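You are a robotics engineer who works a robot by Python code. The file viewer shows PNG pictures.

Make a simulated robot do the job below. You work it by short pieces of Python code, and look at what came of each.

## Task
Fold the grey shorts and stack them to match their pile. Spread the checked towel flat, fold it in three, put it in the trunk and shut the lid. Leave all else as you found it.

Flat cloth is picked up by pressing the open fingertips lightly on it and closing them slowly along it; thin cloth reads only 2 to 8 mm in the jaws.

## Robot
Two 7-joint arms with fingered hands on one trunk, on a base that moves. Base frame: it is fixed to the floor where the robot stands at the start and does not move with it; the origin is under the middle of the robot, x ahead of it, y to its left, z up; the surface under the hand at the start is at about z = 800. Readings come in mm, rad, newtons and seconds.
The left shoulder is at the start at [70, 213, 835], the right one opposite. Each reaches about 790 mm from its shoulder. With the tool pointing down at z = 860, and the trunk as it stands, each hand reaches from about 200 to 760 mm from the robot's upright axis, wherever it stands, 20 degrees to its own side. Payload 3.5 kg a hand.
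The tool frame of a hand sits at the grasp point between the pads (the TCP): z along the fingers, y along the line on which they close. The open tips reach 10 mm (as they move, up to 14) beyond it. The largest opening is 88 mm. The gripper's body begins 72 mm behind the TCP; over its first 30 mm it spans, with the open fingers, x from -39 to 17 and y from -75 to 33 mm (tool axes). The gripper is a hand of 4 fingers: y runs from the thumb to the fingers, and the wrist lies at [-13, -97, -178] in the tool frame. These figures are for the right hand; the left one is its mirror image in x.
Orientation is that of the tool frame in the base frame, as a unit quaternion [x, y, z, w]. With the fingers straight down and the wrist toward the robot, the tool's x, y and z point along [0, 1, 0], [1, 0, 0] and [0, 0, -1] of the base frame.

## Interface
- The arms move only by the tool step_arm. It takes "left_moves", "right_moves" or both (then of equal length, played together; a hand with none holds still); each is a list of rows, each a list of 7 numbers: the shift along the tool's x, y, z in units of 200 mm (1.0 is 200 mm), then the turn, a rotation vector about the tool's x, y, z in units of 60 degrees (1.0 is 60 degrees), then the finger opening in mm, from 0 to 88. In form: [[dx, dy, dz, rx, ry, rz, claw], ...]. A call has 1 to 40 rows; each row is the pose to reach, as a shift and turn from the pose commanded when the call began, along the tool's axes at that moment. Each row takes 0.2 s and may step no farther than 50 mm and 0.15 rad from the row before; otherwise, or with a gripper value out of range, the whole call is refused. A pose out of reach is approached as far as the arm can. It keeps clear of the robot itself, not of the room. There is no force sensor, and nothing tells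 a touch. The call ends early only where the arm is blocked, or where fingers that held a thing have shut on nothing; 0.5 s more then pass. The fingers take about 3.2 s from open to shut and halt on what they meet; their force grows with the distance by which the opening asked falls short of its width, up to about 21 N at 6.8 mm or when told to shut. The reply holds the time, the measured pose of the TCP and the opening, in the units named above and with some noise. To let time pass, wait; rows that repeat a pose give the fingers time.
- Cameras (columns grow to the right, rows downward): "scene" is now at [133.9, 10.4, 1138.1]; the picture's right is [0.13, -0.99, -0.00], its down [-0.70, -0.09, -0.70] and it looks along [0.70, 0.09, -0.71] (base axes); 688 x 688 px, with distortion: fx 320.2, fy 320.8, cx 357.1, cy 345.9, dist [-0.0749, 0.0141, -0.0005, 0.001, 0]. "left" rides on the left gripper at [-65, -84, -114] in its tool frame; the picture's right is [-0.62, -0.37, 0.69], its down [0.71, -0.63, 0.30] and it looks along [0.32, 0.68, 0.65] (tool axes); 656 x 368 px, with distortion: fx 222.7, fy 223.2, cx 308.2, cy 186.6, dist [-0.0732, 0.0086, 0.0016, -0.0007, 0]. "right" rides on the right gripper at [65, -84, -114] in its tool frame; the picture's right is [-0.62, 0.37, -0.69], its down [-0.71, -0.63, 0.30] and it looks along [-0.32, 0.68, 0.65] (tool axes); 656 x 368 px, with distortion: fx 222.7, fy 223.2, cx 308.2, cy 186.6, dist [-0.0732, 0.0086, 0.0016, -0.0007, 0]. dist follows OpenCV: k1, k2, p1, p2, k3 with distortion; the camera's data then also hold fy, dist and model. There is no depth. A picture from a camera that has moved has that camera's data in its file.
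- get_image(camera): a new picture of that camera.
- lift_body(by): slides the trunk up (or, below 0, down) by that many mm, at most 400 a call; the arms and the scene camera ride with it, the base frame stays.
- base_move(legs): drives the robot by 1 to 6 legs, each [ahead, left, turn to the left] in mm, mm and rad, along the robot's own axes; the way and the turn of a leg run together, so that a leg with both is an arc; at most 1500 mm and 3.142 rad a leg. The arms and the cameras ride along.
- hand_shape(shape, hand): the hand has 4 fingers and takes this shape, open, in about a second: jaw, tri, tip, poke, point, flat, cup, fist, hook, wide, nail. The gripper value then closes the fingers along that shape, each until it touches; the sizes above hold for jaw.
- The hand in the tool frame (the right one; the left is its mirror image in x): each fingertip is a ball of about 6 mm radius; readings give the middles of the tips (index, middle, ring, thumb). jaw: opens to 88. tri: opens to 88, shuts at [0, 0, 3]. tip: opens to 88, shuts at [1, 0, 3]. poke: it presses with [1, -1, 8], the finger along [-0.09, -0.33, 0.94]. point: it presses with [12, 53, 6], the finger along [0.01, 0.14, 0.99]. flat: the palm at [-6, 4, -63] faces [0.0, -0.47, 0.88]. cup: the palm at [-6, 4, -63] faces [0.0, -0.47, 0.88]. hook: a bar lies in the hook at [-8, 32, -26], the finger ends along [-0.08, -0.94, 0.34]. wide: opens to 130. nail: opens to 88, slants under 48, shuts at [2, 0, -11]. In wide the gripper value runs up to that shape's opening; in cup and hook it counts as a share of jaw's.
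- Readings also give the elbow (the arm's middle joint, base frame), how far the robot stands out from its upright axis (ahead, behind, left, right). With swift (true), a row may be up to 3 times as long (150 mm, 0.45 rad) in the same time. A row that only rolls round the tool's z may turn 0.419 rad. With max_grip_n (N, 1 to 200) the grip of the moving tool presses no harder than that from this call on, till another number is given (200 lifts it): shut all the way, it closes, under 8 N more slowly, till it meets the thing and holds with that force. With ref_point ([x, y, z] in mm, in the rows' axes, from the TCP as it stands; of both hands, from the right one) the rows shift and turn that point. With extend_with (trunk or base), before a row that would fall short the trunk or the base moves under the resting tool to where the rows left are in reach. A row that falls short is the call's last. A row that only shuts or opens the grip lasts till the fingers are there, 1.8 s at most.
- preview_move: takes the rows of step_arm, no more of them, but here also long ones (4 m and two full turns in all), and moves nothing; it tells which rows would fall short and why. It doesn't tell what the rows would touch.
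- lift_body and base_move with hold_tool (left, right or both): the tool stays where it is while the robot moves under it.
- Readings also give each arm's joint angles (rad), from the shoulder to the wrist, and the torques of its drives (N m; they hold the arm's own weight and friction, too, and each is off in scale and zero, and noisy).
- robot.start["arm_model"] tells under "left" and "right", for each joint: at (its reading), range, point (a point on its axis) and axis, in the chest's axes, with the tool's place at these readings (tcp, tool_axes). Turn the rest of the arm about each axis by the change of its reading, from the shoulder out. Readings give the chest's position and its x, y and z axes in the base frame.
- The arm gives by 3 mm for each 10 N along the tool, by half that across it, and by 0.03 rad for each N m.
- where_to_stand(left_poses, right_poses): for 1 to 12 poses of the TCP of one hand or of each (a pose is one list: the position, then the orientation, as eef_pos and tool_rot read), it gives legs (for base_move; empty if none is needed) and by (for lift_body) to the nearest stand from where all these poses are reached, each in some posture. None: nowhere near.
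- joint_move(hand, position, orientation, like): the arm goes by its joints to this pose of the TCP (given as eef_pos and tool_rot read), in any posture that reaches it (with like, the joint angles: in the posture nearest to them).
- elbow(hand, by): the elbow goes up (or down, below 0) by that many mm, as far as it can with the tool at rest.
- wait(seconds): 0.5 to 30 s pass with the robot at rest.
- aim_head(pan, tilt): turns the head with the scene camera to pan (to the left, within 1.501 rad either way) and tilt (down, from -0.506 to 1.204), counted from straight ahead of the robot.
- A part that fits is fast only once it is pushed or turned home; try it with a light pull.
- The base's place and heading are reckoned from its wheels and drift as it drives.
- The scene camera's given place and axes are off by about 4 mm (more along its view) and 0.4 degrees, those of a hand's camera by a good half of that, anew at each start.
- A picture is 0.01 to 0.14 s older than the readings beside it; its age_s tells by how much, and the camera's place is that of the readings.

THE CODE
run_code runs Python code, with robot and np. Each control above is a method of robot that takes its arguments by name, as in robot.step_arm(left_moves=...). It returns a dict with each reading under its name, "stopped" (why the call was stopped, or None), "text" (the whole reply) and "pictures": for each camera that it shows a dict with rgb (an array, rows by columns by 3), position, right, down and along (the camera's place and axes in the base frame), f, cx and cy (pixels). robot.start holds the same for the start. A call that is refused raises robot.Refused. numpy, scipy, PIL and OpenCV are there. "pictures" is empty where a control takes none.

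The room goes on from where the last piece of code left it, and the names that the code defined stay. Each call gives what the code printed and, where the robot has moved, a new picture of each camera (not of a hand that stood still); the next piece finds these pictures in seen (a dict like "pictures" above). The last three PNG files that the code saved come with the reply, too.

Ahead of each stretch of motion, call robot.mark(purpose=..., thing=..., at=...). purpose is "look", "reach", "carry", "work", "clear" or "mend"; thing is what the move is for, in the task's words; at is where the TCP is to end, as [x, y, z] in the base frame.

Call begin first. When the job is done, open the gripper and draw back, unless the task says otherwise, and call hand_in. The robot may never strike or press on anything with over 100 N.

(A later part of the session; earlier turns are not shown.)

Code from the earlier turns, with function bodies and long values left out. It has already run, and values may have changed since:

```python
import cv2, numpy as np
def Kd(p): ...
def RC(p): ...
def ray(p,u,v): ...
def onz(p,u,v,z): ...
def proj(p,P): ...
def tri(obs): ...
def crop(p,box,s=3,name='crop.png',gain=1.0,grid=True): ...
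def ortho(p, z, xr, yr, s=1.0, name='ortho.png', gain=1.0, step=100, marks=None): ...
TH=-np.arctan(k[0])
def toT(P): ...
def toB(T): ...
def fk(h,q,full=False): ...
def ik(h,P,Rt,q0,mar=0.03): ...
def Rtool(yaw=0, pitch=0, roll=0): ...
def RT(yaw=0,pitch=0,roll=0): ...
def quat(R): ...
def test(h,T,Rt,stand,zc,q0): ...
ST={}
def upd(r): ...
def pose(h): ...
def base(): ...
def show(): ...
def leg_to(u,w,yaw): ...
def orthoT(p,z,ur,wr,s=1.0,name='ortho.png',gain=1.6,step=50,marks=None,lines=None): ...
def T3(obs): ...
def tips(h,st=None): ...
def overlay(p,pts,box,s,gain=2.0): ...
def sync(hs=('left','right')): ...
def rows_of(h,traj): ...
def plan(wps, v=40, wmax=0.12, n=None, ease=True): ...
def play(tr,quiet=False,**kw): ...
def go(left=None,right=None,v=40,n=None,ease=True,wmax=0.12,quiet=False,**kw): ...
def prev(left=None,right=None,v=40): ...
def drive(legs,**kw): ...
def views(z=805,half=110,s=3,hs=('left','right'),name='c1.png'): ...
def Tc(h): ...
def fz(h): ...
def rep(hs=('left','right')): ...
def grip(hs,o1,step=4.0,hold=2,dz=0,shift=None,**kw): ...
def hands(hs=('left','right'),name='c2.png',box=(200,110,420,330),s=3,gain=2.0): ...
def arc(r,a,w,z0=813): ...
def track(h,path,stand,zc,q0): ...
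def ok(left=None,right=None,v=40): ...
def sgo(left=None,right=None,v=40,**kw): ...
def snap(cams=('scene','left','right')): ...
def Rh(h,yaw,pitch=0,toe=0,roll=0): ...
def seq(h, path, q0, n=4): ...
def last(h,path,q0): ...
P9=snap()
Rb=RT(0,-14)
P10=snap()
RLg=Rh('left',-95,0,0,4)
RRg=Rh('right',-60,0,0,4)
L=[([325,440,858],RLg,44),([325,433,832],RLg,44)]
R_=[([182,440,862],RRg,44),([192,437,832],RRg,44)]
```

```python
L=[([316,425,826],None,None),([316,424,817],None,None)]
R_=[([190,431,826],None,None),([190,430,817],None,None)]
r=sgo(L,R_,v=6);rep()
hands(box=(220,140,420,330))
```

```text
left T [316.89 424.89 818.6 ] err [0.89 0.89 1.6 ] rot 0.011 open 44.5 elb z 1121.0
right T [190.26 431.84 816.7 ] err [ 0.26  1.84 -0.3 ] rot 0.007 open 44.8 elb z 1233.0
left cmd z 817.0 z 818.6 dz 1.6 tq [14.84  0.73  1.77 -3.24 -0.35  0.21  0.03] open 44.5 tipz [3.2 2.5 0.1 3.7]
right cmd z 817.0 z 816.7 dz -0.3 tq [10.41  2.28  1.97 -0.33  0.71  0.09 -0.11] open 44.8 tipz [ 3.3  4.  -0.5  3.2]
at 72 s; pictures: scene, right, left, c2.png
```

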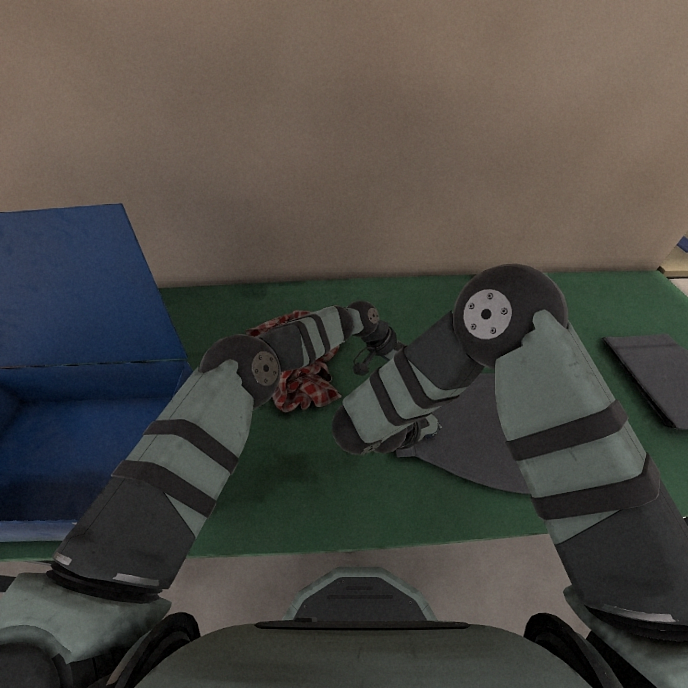

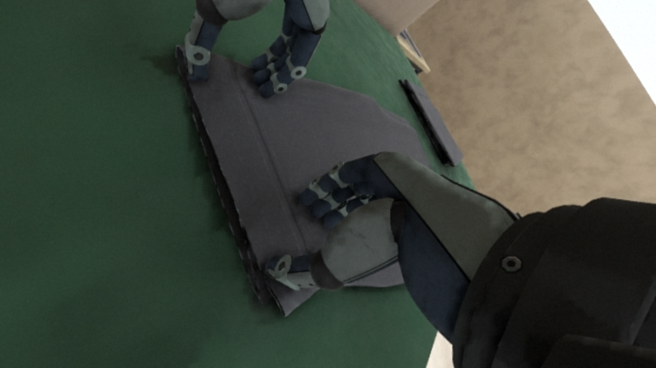

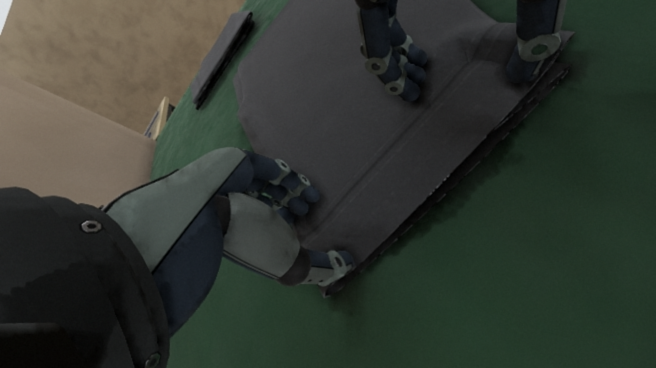

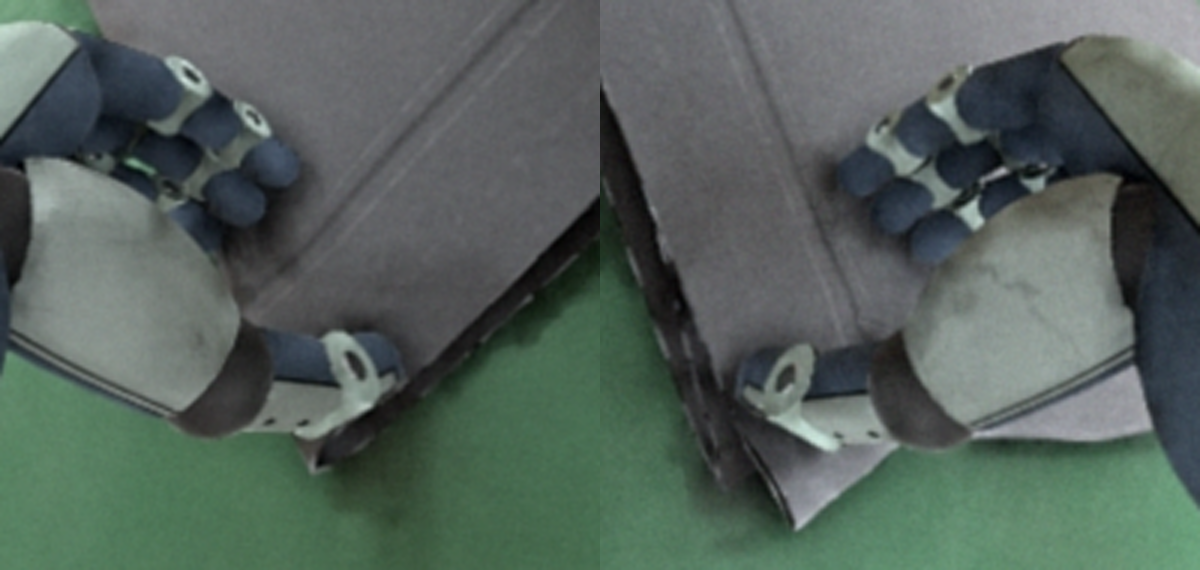

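```python
go(left=[([316,424,816],None,None)],right=[([190,430,813],None,None)],v=6,quiet=True);rep()
r=grip(('left','right'),0,step=4,hold=2,dz=-1);rep()
print(ST['left_fingertips'],ST['right_fingertips'])
P11=snap()
crop(P11['right'],(140,0,420,330),3.4,'c1.png',gain=2.4)
crop(P11['left'],(260,0,620,320),3.2,'c2.png',gain=2.4)
```

```text
left cmd z 816.0 z 818.5 dz 2.5 tq [14.22 -0.36  1.94 -3.72 -0.42  0.06  0.04] open 44.5 tipz [3.2 2.5 1.  3.7]
right cmd z 813.0 z 814.5 dz 1.5 tq [ 8.47  2.04  1.5  -0.41  0.17  0.08 -0.07] open 44.0 tipz [ 3.3  3.4 -0.5  2.7]
left T [316.49 422.9  818.2 ] err [ 0.49 -1.1   3.2 ] rot 0.007 open 9.0 elb z 1120.0
right T [190.83 430.12 813.8 ] err [0.83 0.12 1.8 ] rot 0.009 open 8.4 elb z 1230.0
left cmd z 815.0 z 818.2 dz 3.2 tq [13.51  1.02 -0.01 -3.63  0.23  0.04 -0.02] open 9.0 tipz [ 3.2  2.6  1.  -0.9]
right cmd z 812.0 z 813.8 dz 1.8 tq [ 8.61  1.49  3.14  0.5  -0.47 -0.06 -0.05] open 8.4 tipz [ 3.1  2.   0.4 -1.1]
[[-6.4, 11.6, 3.2], [8.6, 10.8, 2.6], [23.1, 7.3, 1.0], [-4.0, -1.0, -0.9]] [[7.3, 10.3, 3.1], [-10.1, 8.6, 2.0], [-23.5, 5.8, 0.4], [2.2, -1.1, -1.1]]
at 77 s; pictures: scene, right, left, c1.png, c2.png
```

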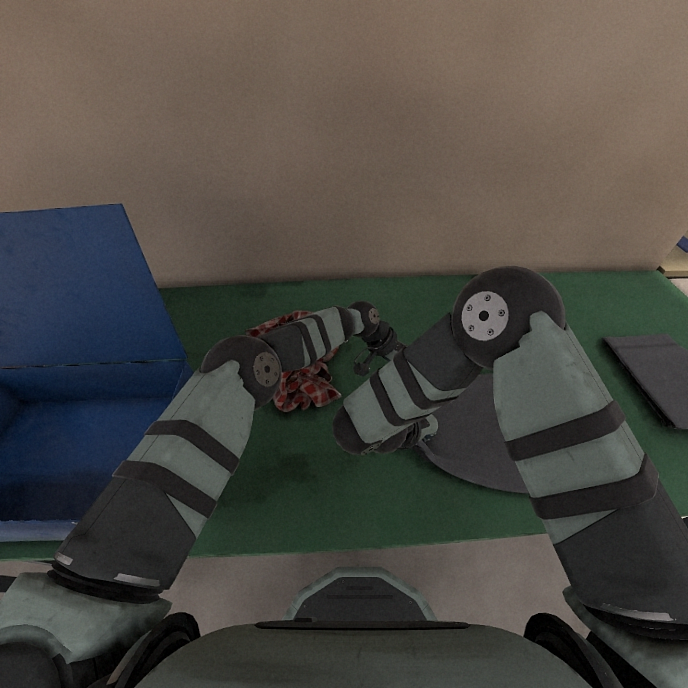

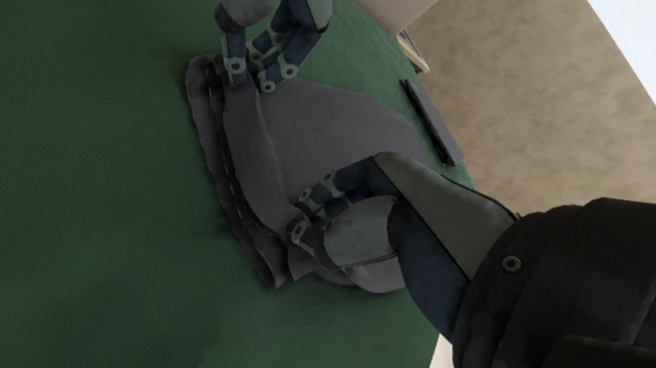

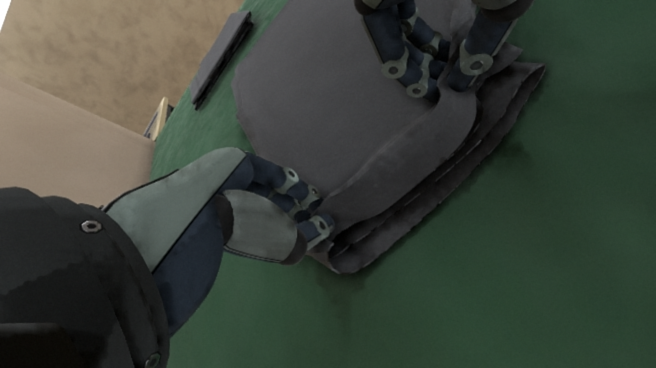

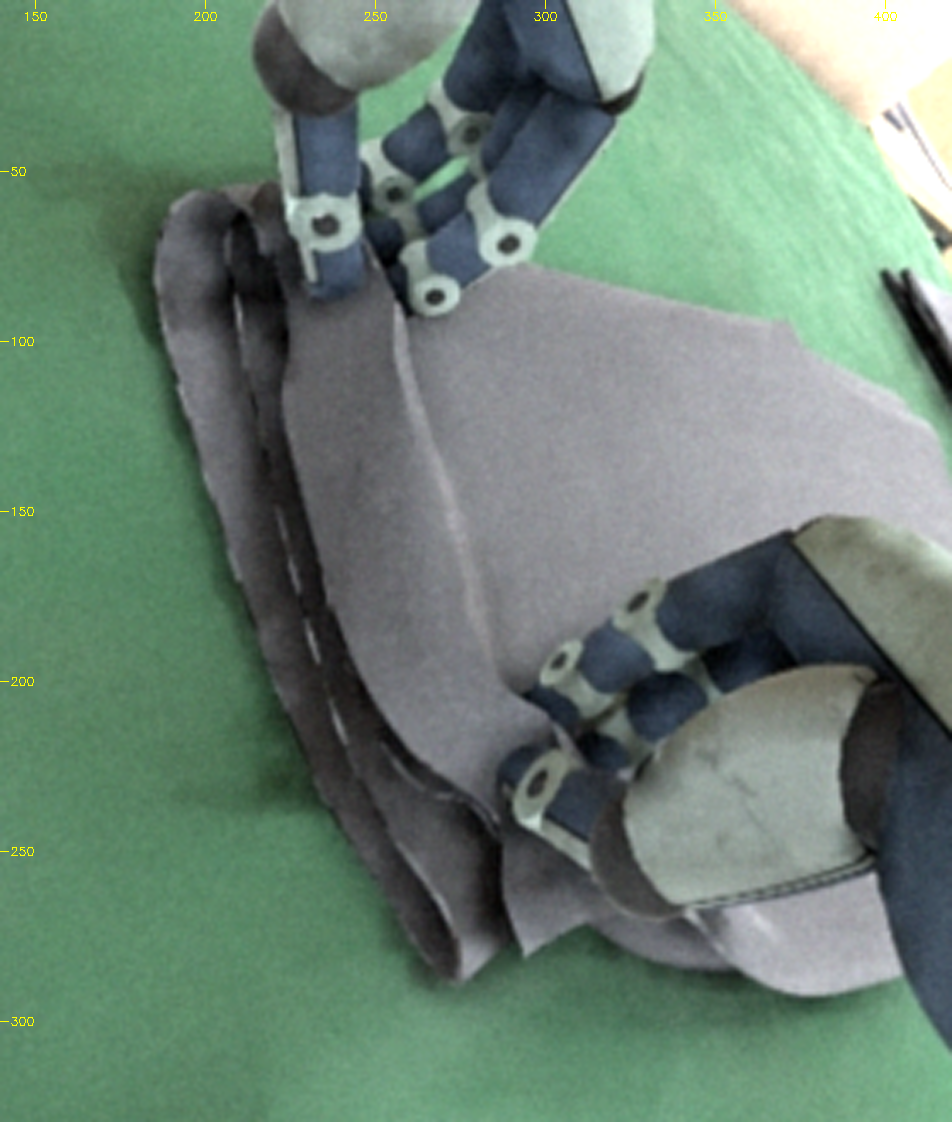

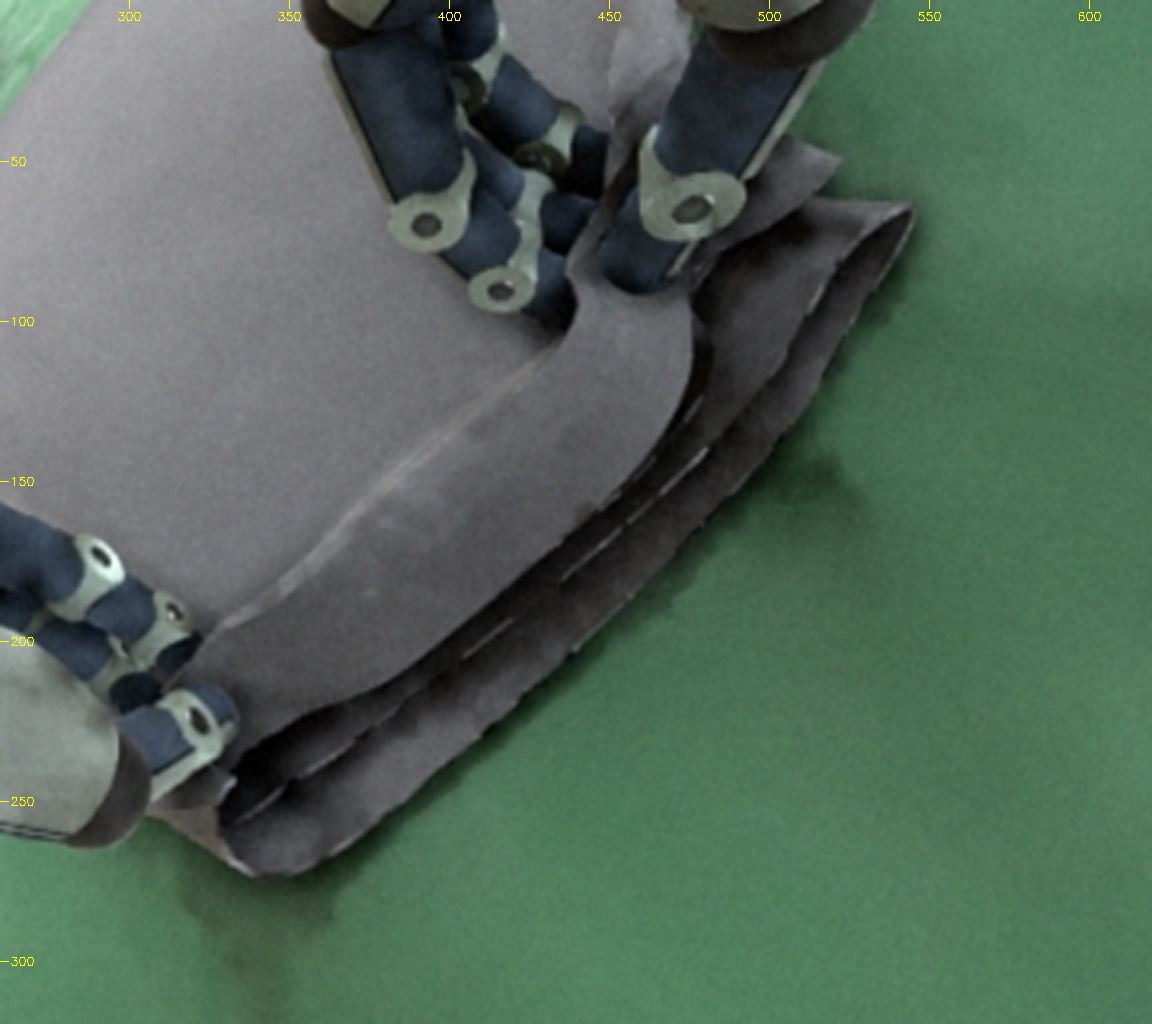

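```python
b=base();stn=(*toT([b[0],b[1],0])[:2],np.degrees(b[2]-TH))
for yaw,pit in[(-60,30),(-50,30),(-50,38),(-70,30)]:
    R1=Rh('right',yaw,pit,0,0)
    print(yaw,pit,seq('right',[([190,430,813],RRg,stn,1124),([165,490,830],R1,stn,1124),([190,440,825],R1,stn,1124)],ST['right_joint angles'])[1:])
    print(ok(right=[([185,440,850],RRg,44),([165,490,830],R1,44),([190,440,825],R1,44)]))
print('lower corner',T3([(P11['right'],275,288),(P11['left'],545,64)]))
print('top corner',T3([(P11['right'],294,281),(P11['left'],522,50)]))
print('fold low',T3([(P11['right'],190,60),(P11['left'],345,273)]))
```

```text
-60 30 ['[165 490 830] err 101.0 q [ 2.02 -0.39  0.78  1.89  1.46 -0.07  1.47] el [  74.  461. 1220.] m 0.01', '[190 440 825] err 93.4 q [ 1.95 -0.39  0.66  1.83  1.46 -0.01  1.45] el [  82.  459. 1202.] m 0.01']
PREVIEW 16 rows: right hand would fall short: row 11, 12, 13, 14, 15, 16 (row 11: the arm would meet the robot's body; short by 11.0 mm and 0.087 rad; no clear posture reaches the last pose from here; it does with the base -71.0 mm ahead and 71.0 to the left and the trunk moved by 150.0; it does with the tool turned by [0.524, 0.07, 0.0] rad about the base axes; with extend_with the robot looks for a place from which the rows are in reach)
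right fingertips at the last pose, as now bent (base frame): [[710.0, 190.0, 827.0], [692.0, 189.0, 827.0], [679.0, 191.0, 828.0], [702.0, 202.0, 825.0]]
False
-50 30 ['[165 490 830] err 93.6 q [ 2.02 -0.39  0.79  1.95  1.46  0.08  1.42] el [  74.  462. 1221.] m 0.01', '[190 440 825] err 86.1 q [ 1.95 -0.39  0.66  1.91  1.46  0.14  1.42] el [  82.  459. 1203.] m 0.01']
PREVIEW 16 rows: right hand would fall short: row 11, 12, 13, 14, 15, 16 (row 11: the arm would meet the robot's body; short by 12.0 mm and 0.087 rad; no clear posture reaches the last pose from here; it does with the base 0.0 mm ahead and 100.0 to the left and the trunk moved by 150.0; it does with the tool turned by [0.489, 0.175, 0.0] rad about the base axes; with extend_with the robot looks for a place from which the rows are in reach)
right fingertips at the last pose, as now bent (base frame): [[711.0, 192.0, 827.0], [694.0, 188.0, 827.0], [680.0, 187.0, 828.0], [702.0, 202.0, 825.0]]
False
-50 38 ['[165 490 830] err 127.0 q [ 2.03 -0.39  0.74  1.95  1.46  0.11  1.41] el [  74.  461. 1223.] m 0.01', '[190 440 825] err 119.5 q [ 1.95 -0.39  0.61  1.9   1.46  0.18  1.42] el [  82.  457. 1201.] m 0.01']
PREVIEW 17 rows: right hand would fall short: row 11, 12, 13, 14, 15, 16, 17 (row 11: the arm would meet the robot's body; short by 10.0 mm and 0.105 rad; no clear posture reaches the last pose from here; it does with the base -71.0 mm ahead and 71.0 to the left and the trunk moved by 150.0; it does with the tool turned by [0.489, 0.175, 0.0] rad about the base axes; with extend_with the robot looks for a place from which the rows are in reach)
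right fingertips at the last pose, as now bent (base frame): [[711.0, 192.0, 828.0], [694.0, 188.0, 829.0], [680.0, 187.0, 828.0], [702.0, 202.0, 824.0]]
False
-70 30 ['[165 490 830] err 107.6 q [ 2.01 -0.39  0.77  1.83  1.46 -0.21  1.52] el [  75.  461. 1218.] m 0.01', '[190 440 825] err 100.1 q [ 1.94 -0.39  0.65  1.75  1.46 -0.15  1.47] el [  82.  458. 1200.] m 0.01']
PREVIEW 16 rows: right hand would fall short: row 11, 12, 13, 14, 15, 16 (row 11: the arm would meet the robot's body; short by 13.0 mm and 0.105 rad; no clear posture reaches the last pose from here; it does with the base -71.0 mm ahead and 71.0 to the left and the trunk moved by 150.0; it does with the tool turned by [0.524, -0.017, 0.0] rad about the base axes; with extend_with the robot looks for a place from which the rows are in reach)
right fingertips at the last pose, as now bent (base frame): [[708.0, 189.0, 827.0], [690.0, 191.0, 827.0], [677.0, 195.0, 828.0], [703.0, 201.0, 825.0]]
False
lower corner (array([163.34, 454.91, 805.17]), [2.7, 2.7])
top corner (array([160.86, 441.77, 808.77]), [3.2, 3.2])
fold low (array([320.95, 459.18, 815.78]), [2.4, 2.4])
at 77 s; pictures: scene
```

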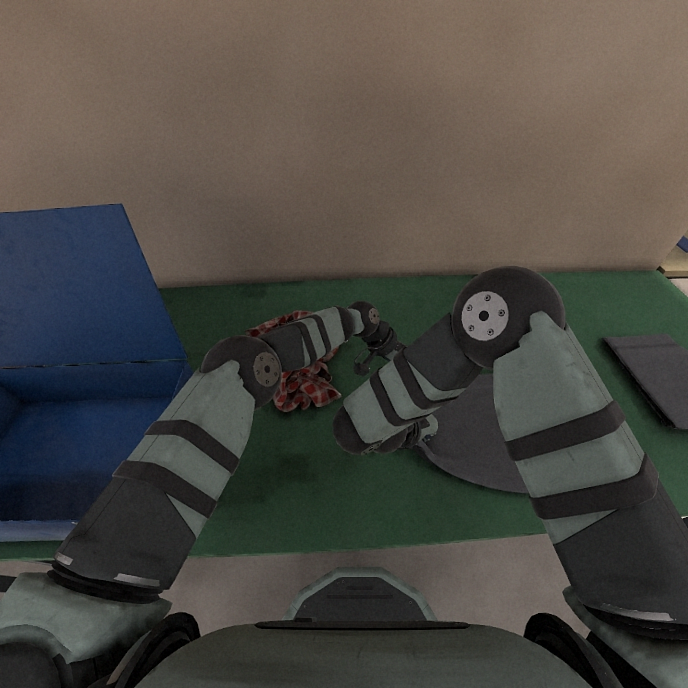

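```python
robot.mark(purpose='work',thing='grey shorts',at=toB([190,425,858]).tolist())
r=sgo([([316,420,860],None,None)],[([190,426,857],None,None)],v=12)
P12=snap()
crop(P12['right'],(140,0,420,368),3,'c1.png',gain=2.4)
crop(P12['left'],(260,0,620,340),3.2,'c2.png',gain=2.4)
```

```text
left T [316.66 420.28 859.9 ] err [ 0.66  0.28 -0.1 ] rot 0.003 open 5.9 elb z 1152.9
right T [190.31 427.34 856.3 ] err [ 0.31  1.34 -0.7 ] rot 0.004 open 5.0 elb z 1266.9
at 79 s; pictures: scene, right, left, c1.png, c2.png
```

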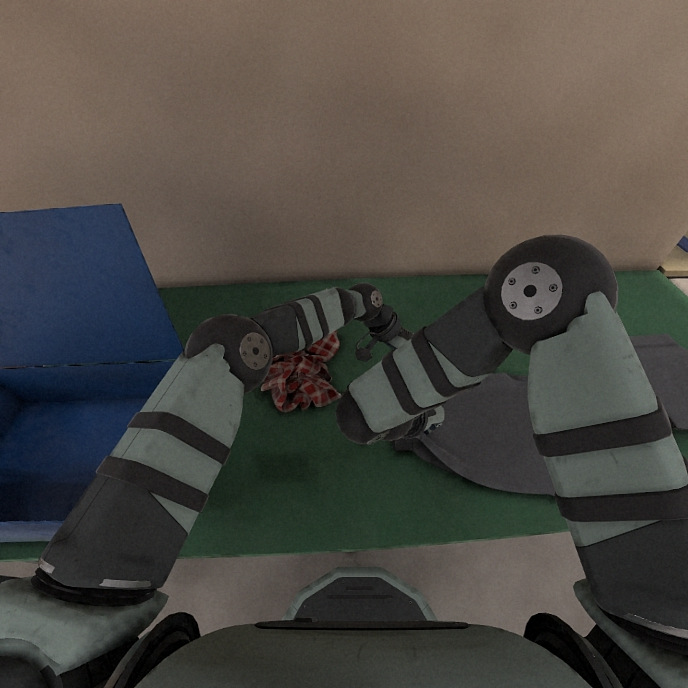

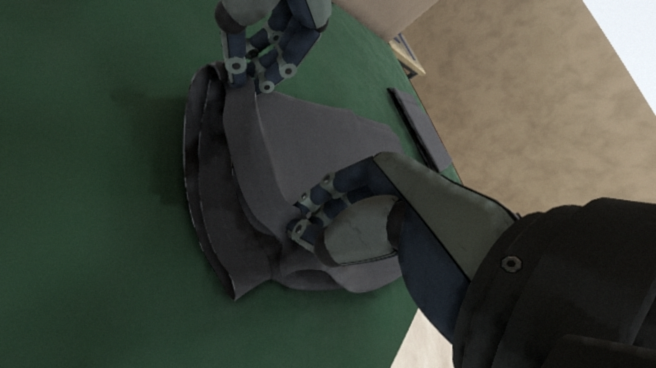

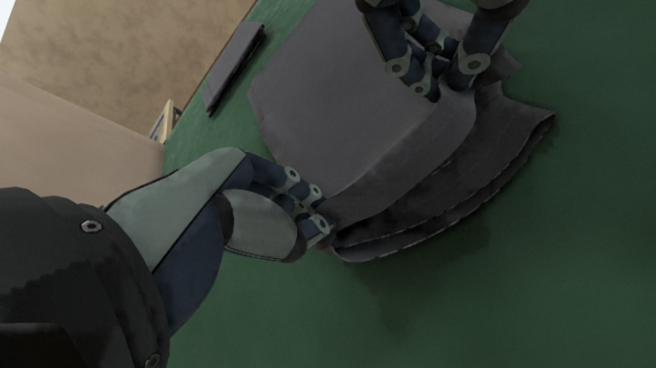

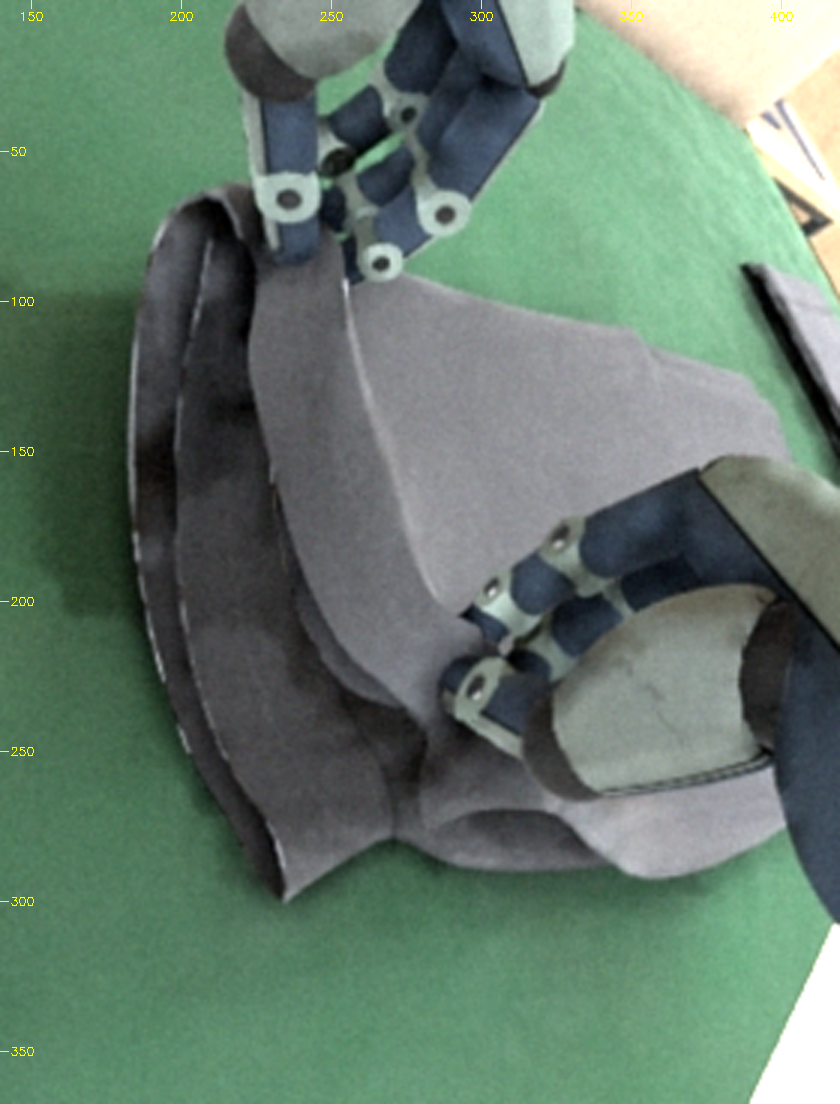

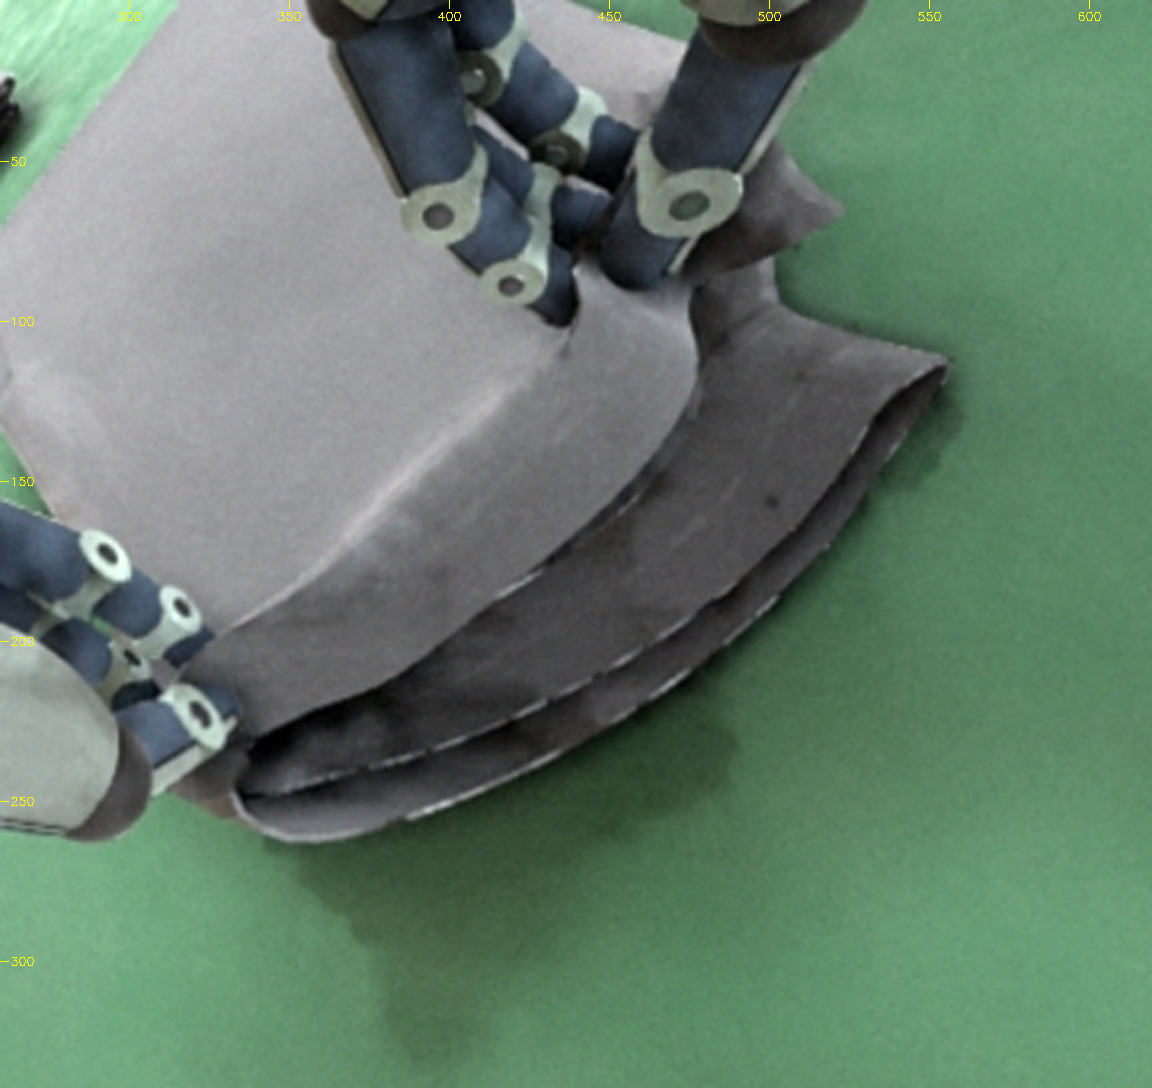

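```python
print('lower corner',T3([(P12['right'],235,300),(P12['left'],556,113)]))
robot.mark(purpose='mend',thing='grey shorts',at=toB([185,448,835]).tolist())
RRg2=Rh('right',-62,4,0,3)
R_=[([191,430,834],RRg,0),([180,450,834],RRg2,58)]
L=[([311,422,866],None,None),([308,424,872],None,None)]
r=sgo(L,R_,v=10)
P13=snap()
crop(P13['right'],(140,0,420,368),3,'c1.png',gain=2.4)
crop(P13['left'],(260,0,656,340),3.2,'c2.png',gain=2.4)
```

```text
lower corner (array([159.61, 460.07, 803.02]), [2.7, 2.7])
left T [308.76 425.34 872.4 ] err [0.76 1.34 0.4 ] rot 0.004 open 5.6 elb z 1173.9
right T [180.58 451.56 833.1 ] err [ 0.58  1.56 -0.9 ] rot 0.005 open 56.6 elb z 1238.0
at 82 s; pictures: scene, right, left, c1.png, c2.png
```

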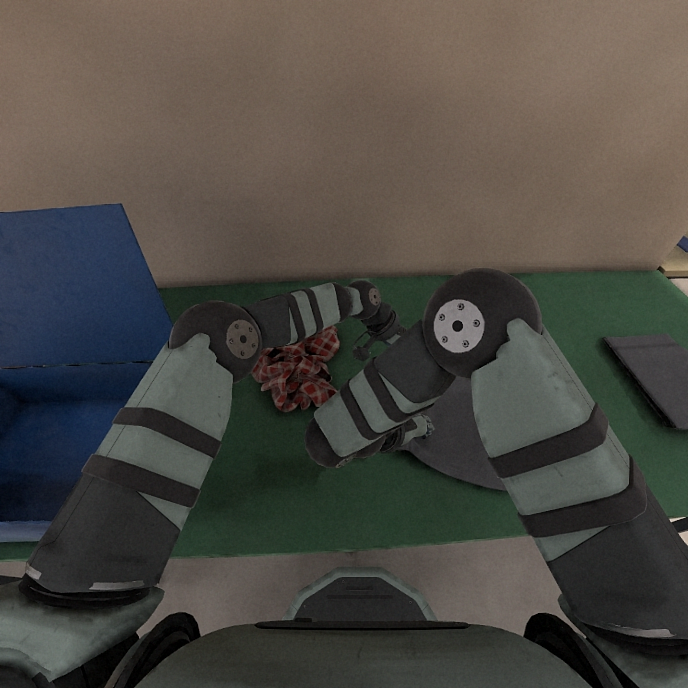

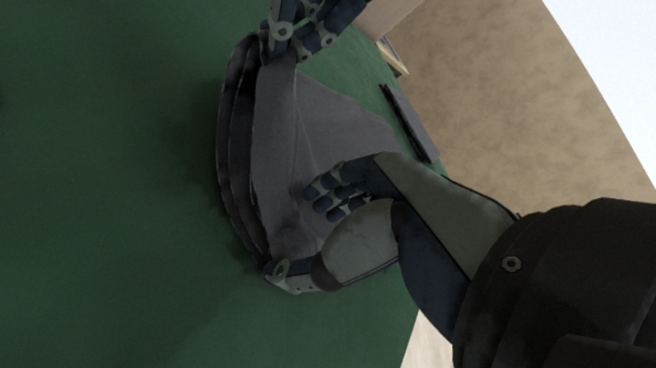

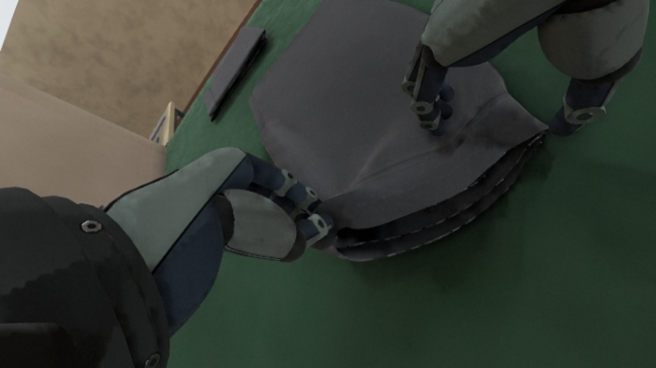

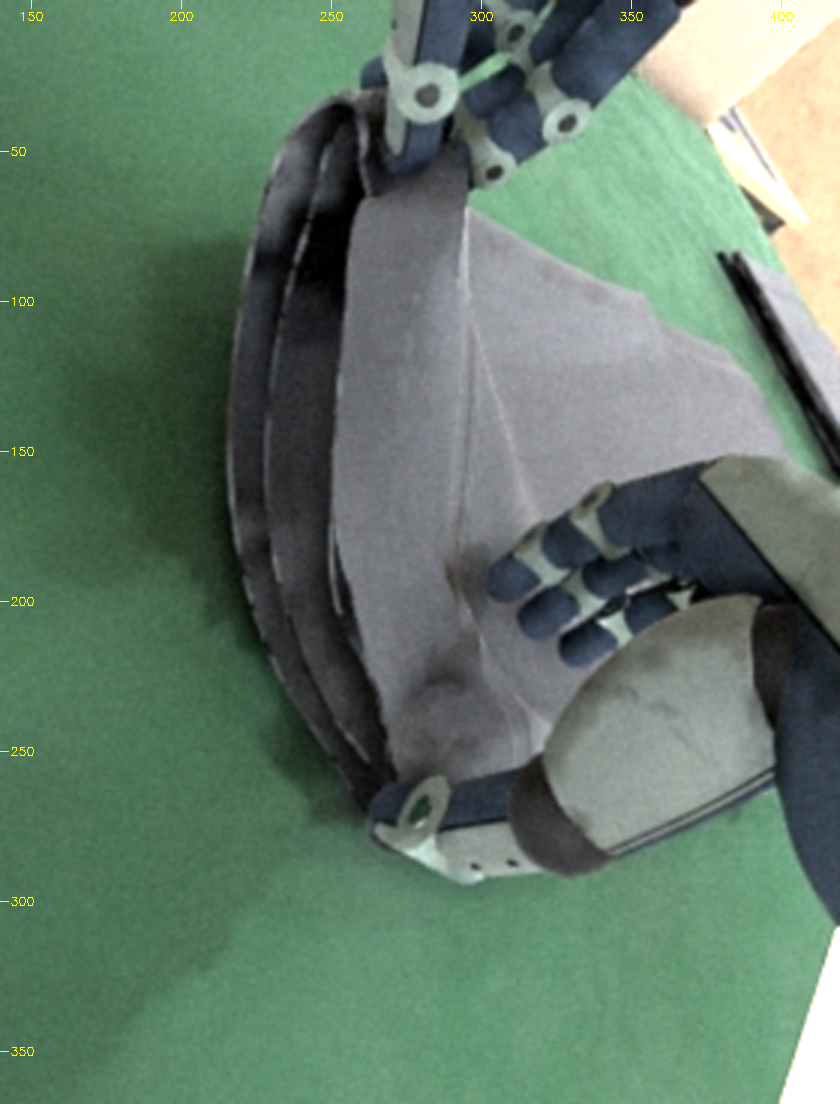

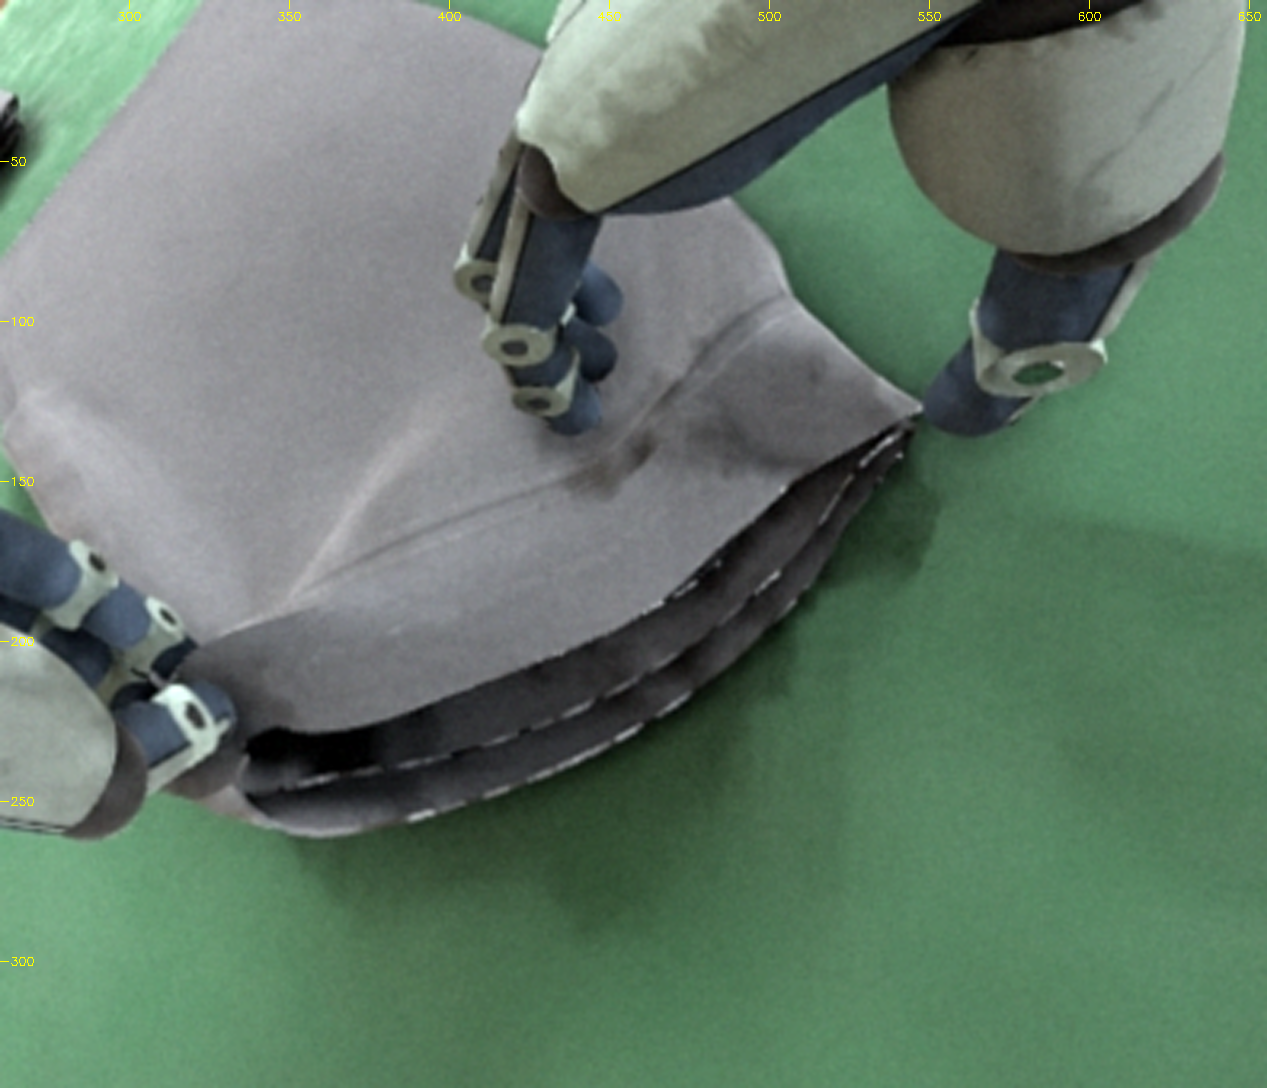

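```python
for z in(804,812):
    print(z,[toT(onz(P13['right'],*uv,z)).round() for uv in[(262,273),(245,245),(230,222),(220,190),(262,253),(245,228),(233,200)]])
    print(z,[toT(onz(P13['left'],*uv,z)).round() for uv in[(543,138),(525,162),(507,188),(478,214),(518,162),(500,180)]])
print(T3([(P13['right'],272,276),(P13['left'],547,127)]))
print([toT(t).round() for t in tips('right')])
print(proj(P13['left'],tips('right')))
```

```text
804 [array([163., 472., 804.]), array([186., 475., 804.]), array([205., 479., 804.]), array([228., 476., 804.]), array([176., 465., 804.]), array([197., 470., 804.]), array([219., 470., 804.])]
804 [array([164., 464., 804.]), array([184., 466., 804.]), array([205., 470., 804.]), array([231., 469., 804.]), array([186., 463., 804.]), array([203., 463., 804.])]
812 [array([165., 477., 812.]), array([186., 480., 812.]), array([204., 483., 812.]), array([226., 481., 812.]), array([176., 471., 812.]), array([196., 475., 812.]), array([217., 475., 812.])]
812 [array([168., 466., 812.]), array([187., 468., 812.]), array([208., 472., 812.]), array([232., 470., 812.]), array([189., 465., 812.]), array([206., 465., 812.])]
(array([155.22, 461.21, 800.08]), [2.1, 2.1])
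[array([202., 424., 833.]), array([189., 416., 831.]), array([177., 410., 834.]), array([164., 482., 828.])]
[[447.75 134.29]
 [451.61 118.16]
 [455.66 100.31]
 [581.09 131.57]]
at 82 s; pictures: none, as the robot has not moved
```

```python
RLg2=Rh('left',-106,0,0,5)
R_=[([190,460,826],RRg2,46),([190,459,812],RRg2,44)]
L=[([310,425,866],RLg2,None),([312,426,858],RLg2,None)]
r=sgo(L,R_,v=8);rep(('right',))
r=grip(('right',),20,step=4,hold=0,shift={'right':(12*.47,-12*.88)});rep(('right',))
P14=snap()
crop(P14['right'],(180,100,400,340),4,'c1.png',gain=2.6)
crop(P14['left'],(400,0,640,240),4.5,'c2.png',gain=2.6)
```

```text
left T [313.11 427.38 858.9 ] err [1.11 1.38 0.9 ] rot 0.006 open 1.7 elb z 1120.1
right T [191.06 460.41 812.6 ] err [1.06 1.41 0.6 ] rot 0.005 open 44.0 elb z 1217.9
right cmd z 812.0 z 812.6 dz 0.6 tq [ 8.67  1.96  2.54 -0.39  0.   -0.01 -0.08] open 44.0 tipz [3.4 3.  1.  2.6]
right T [197.33 449.66 813.  ] err [1.69 1.22 1.  ] rot 0.006 open 19.6 elb z 1218.0
right cmd z 812.0 z 813.0 dz 1.0 tq [ 8.32  2.25  2.95  0.08 -0.41 -0.14 -0.04] open 19.6 tipz [ 1.6  1.5  0.7 -1.1]
at 87 s; pictures: scene, right, left, c1.png, c2.png
```

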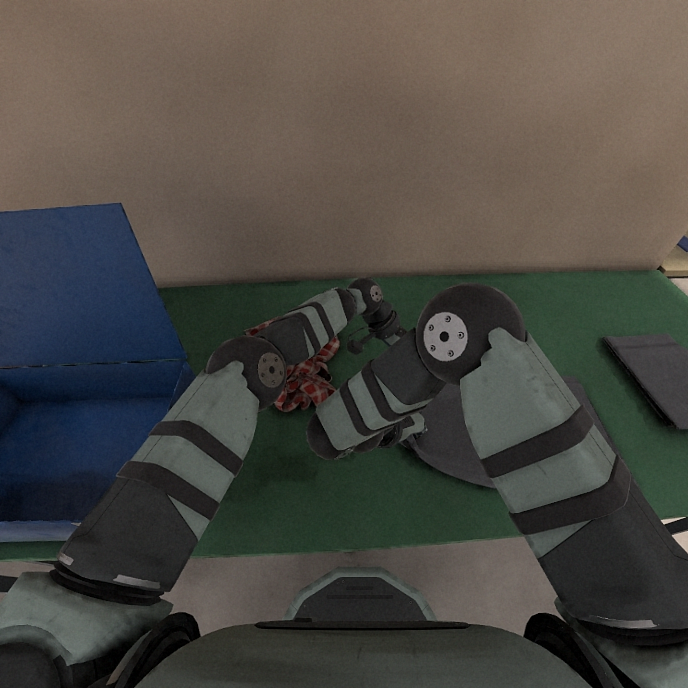

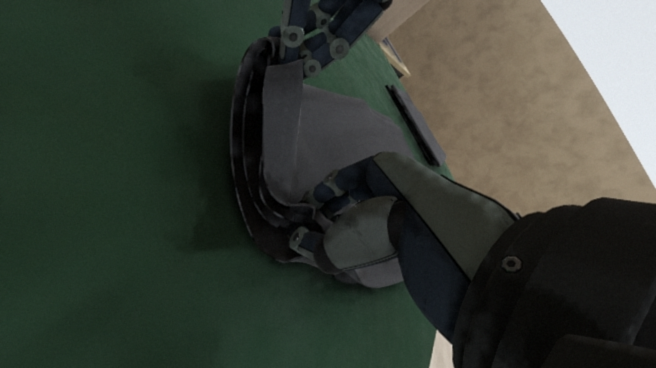

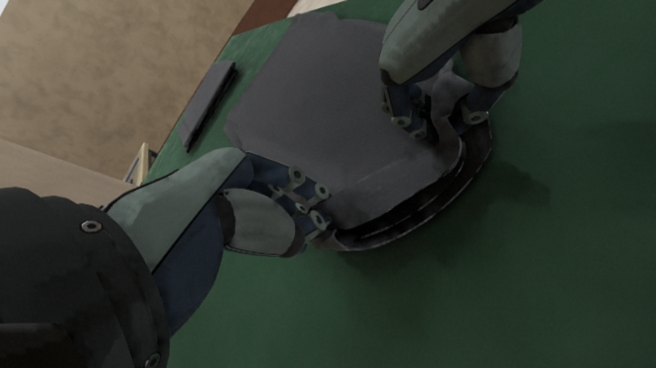

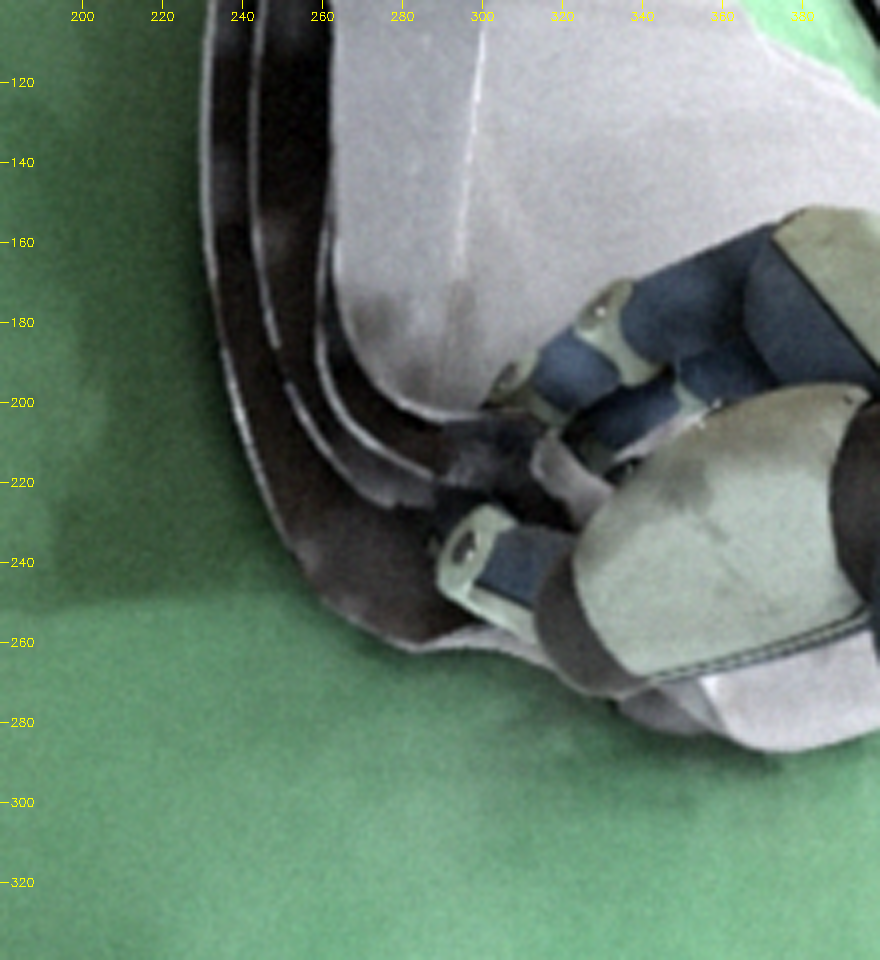

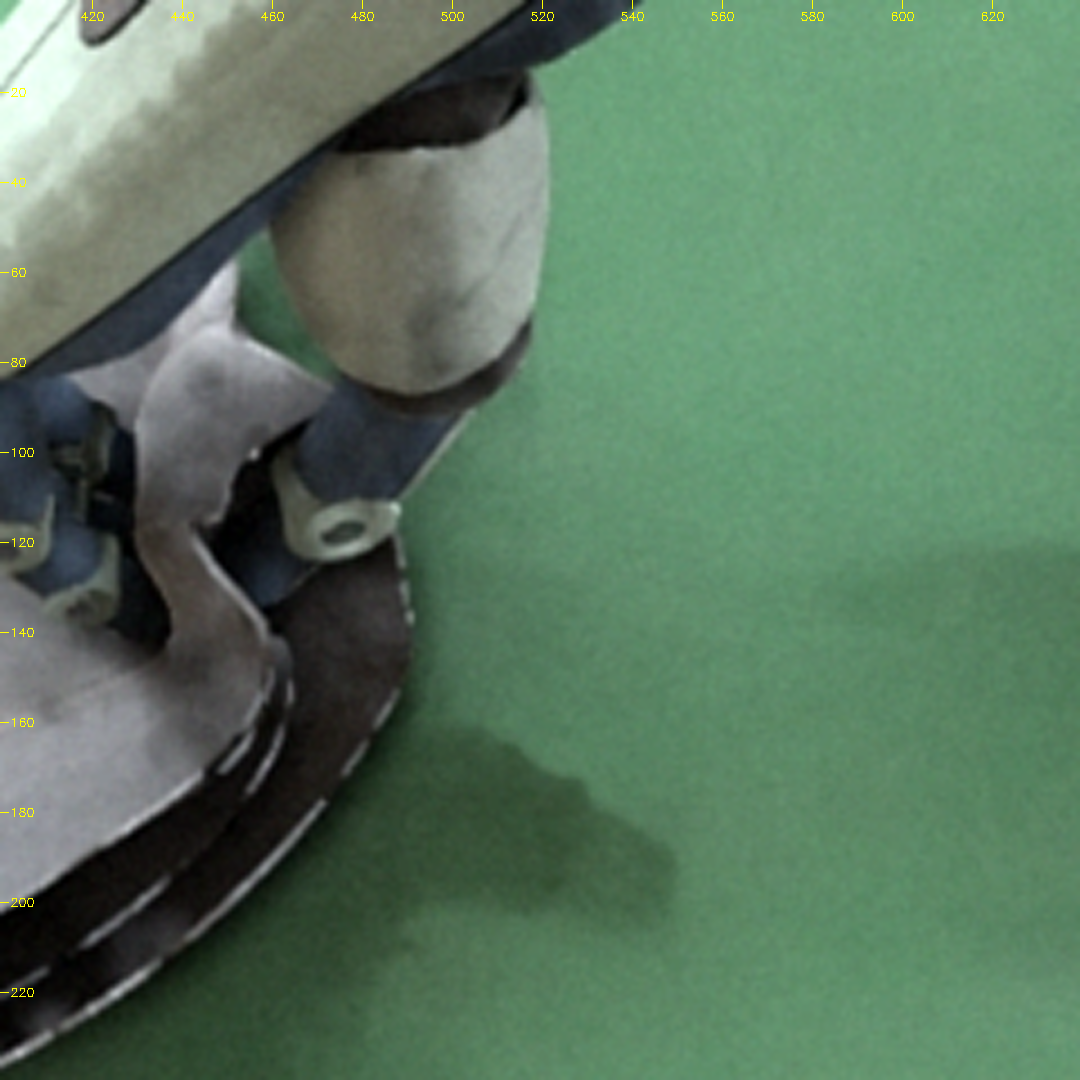

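```python
r=grip(('right',),0,step=4,hold=2,shift={'right':(7*.47,-7*.88)});rep(('right',))
print(ST['right_fingertips'])
r=sgo([([314,426,860],None,None)],[([196,440,852],None,None)],v=10)
P15=snap()
crop(P15['right'],(160,0,400,340),3.2,'c1.png',gain=2.6)
crop(P15['left'],(270,20,560,300),4,'c2.png',gain=2.6)
```

```text
right T [201.24 444.1  813.8 ] err [2.31 1.82 1.8 ] rot 0.007 open 5.0 elb z 1218.9
right cmd z 812.0 z 813.8 dz 1.8 tq [ 7.6   2.35  2.41  1.11 -0.42 -0.61 -0.15] open 5.0 tipz [ 2.5  1.9 -0.4  1.3]
[[1.4, 7.6, 2.5], [-9.0, 7.7, 1.9], [-23.3, 3.2, -0.4], [0.3, -7.0, 1.3]]
left T [315.16 427.64 860.5 ] err [1.16 1.64 0.5 ] rot 0.006 open 0.0 elb z 1118.0
right T [196.32 441.85 851.5 ] err [ 0.32  1.85 -0.5 ] rot 0.003 open 4.2 elb z 1252.1
at 91 s; pictures: scene, right, c1.png, c2.png
```

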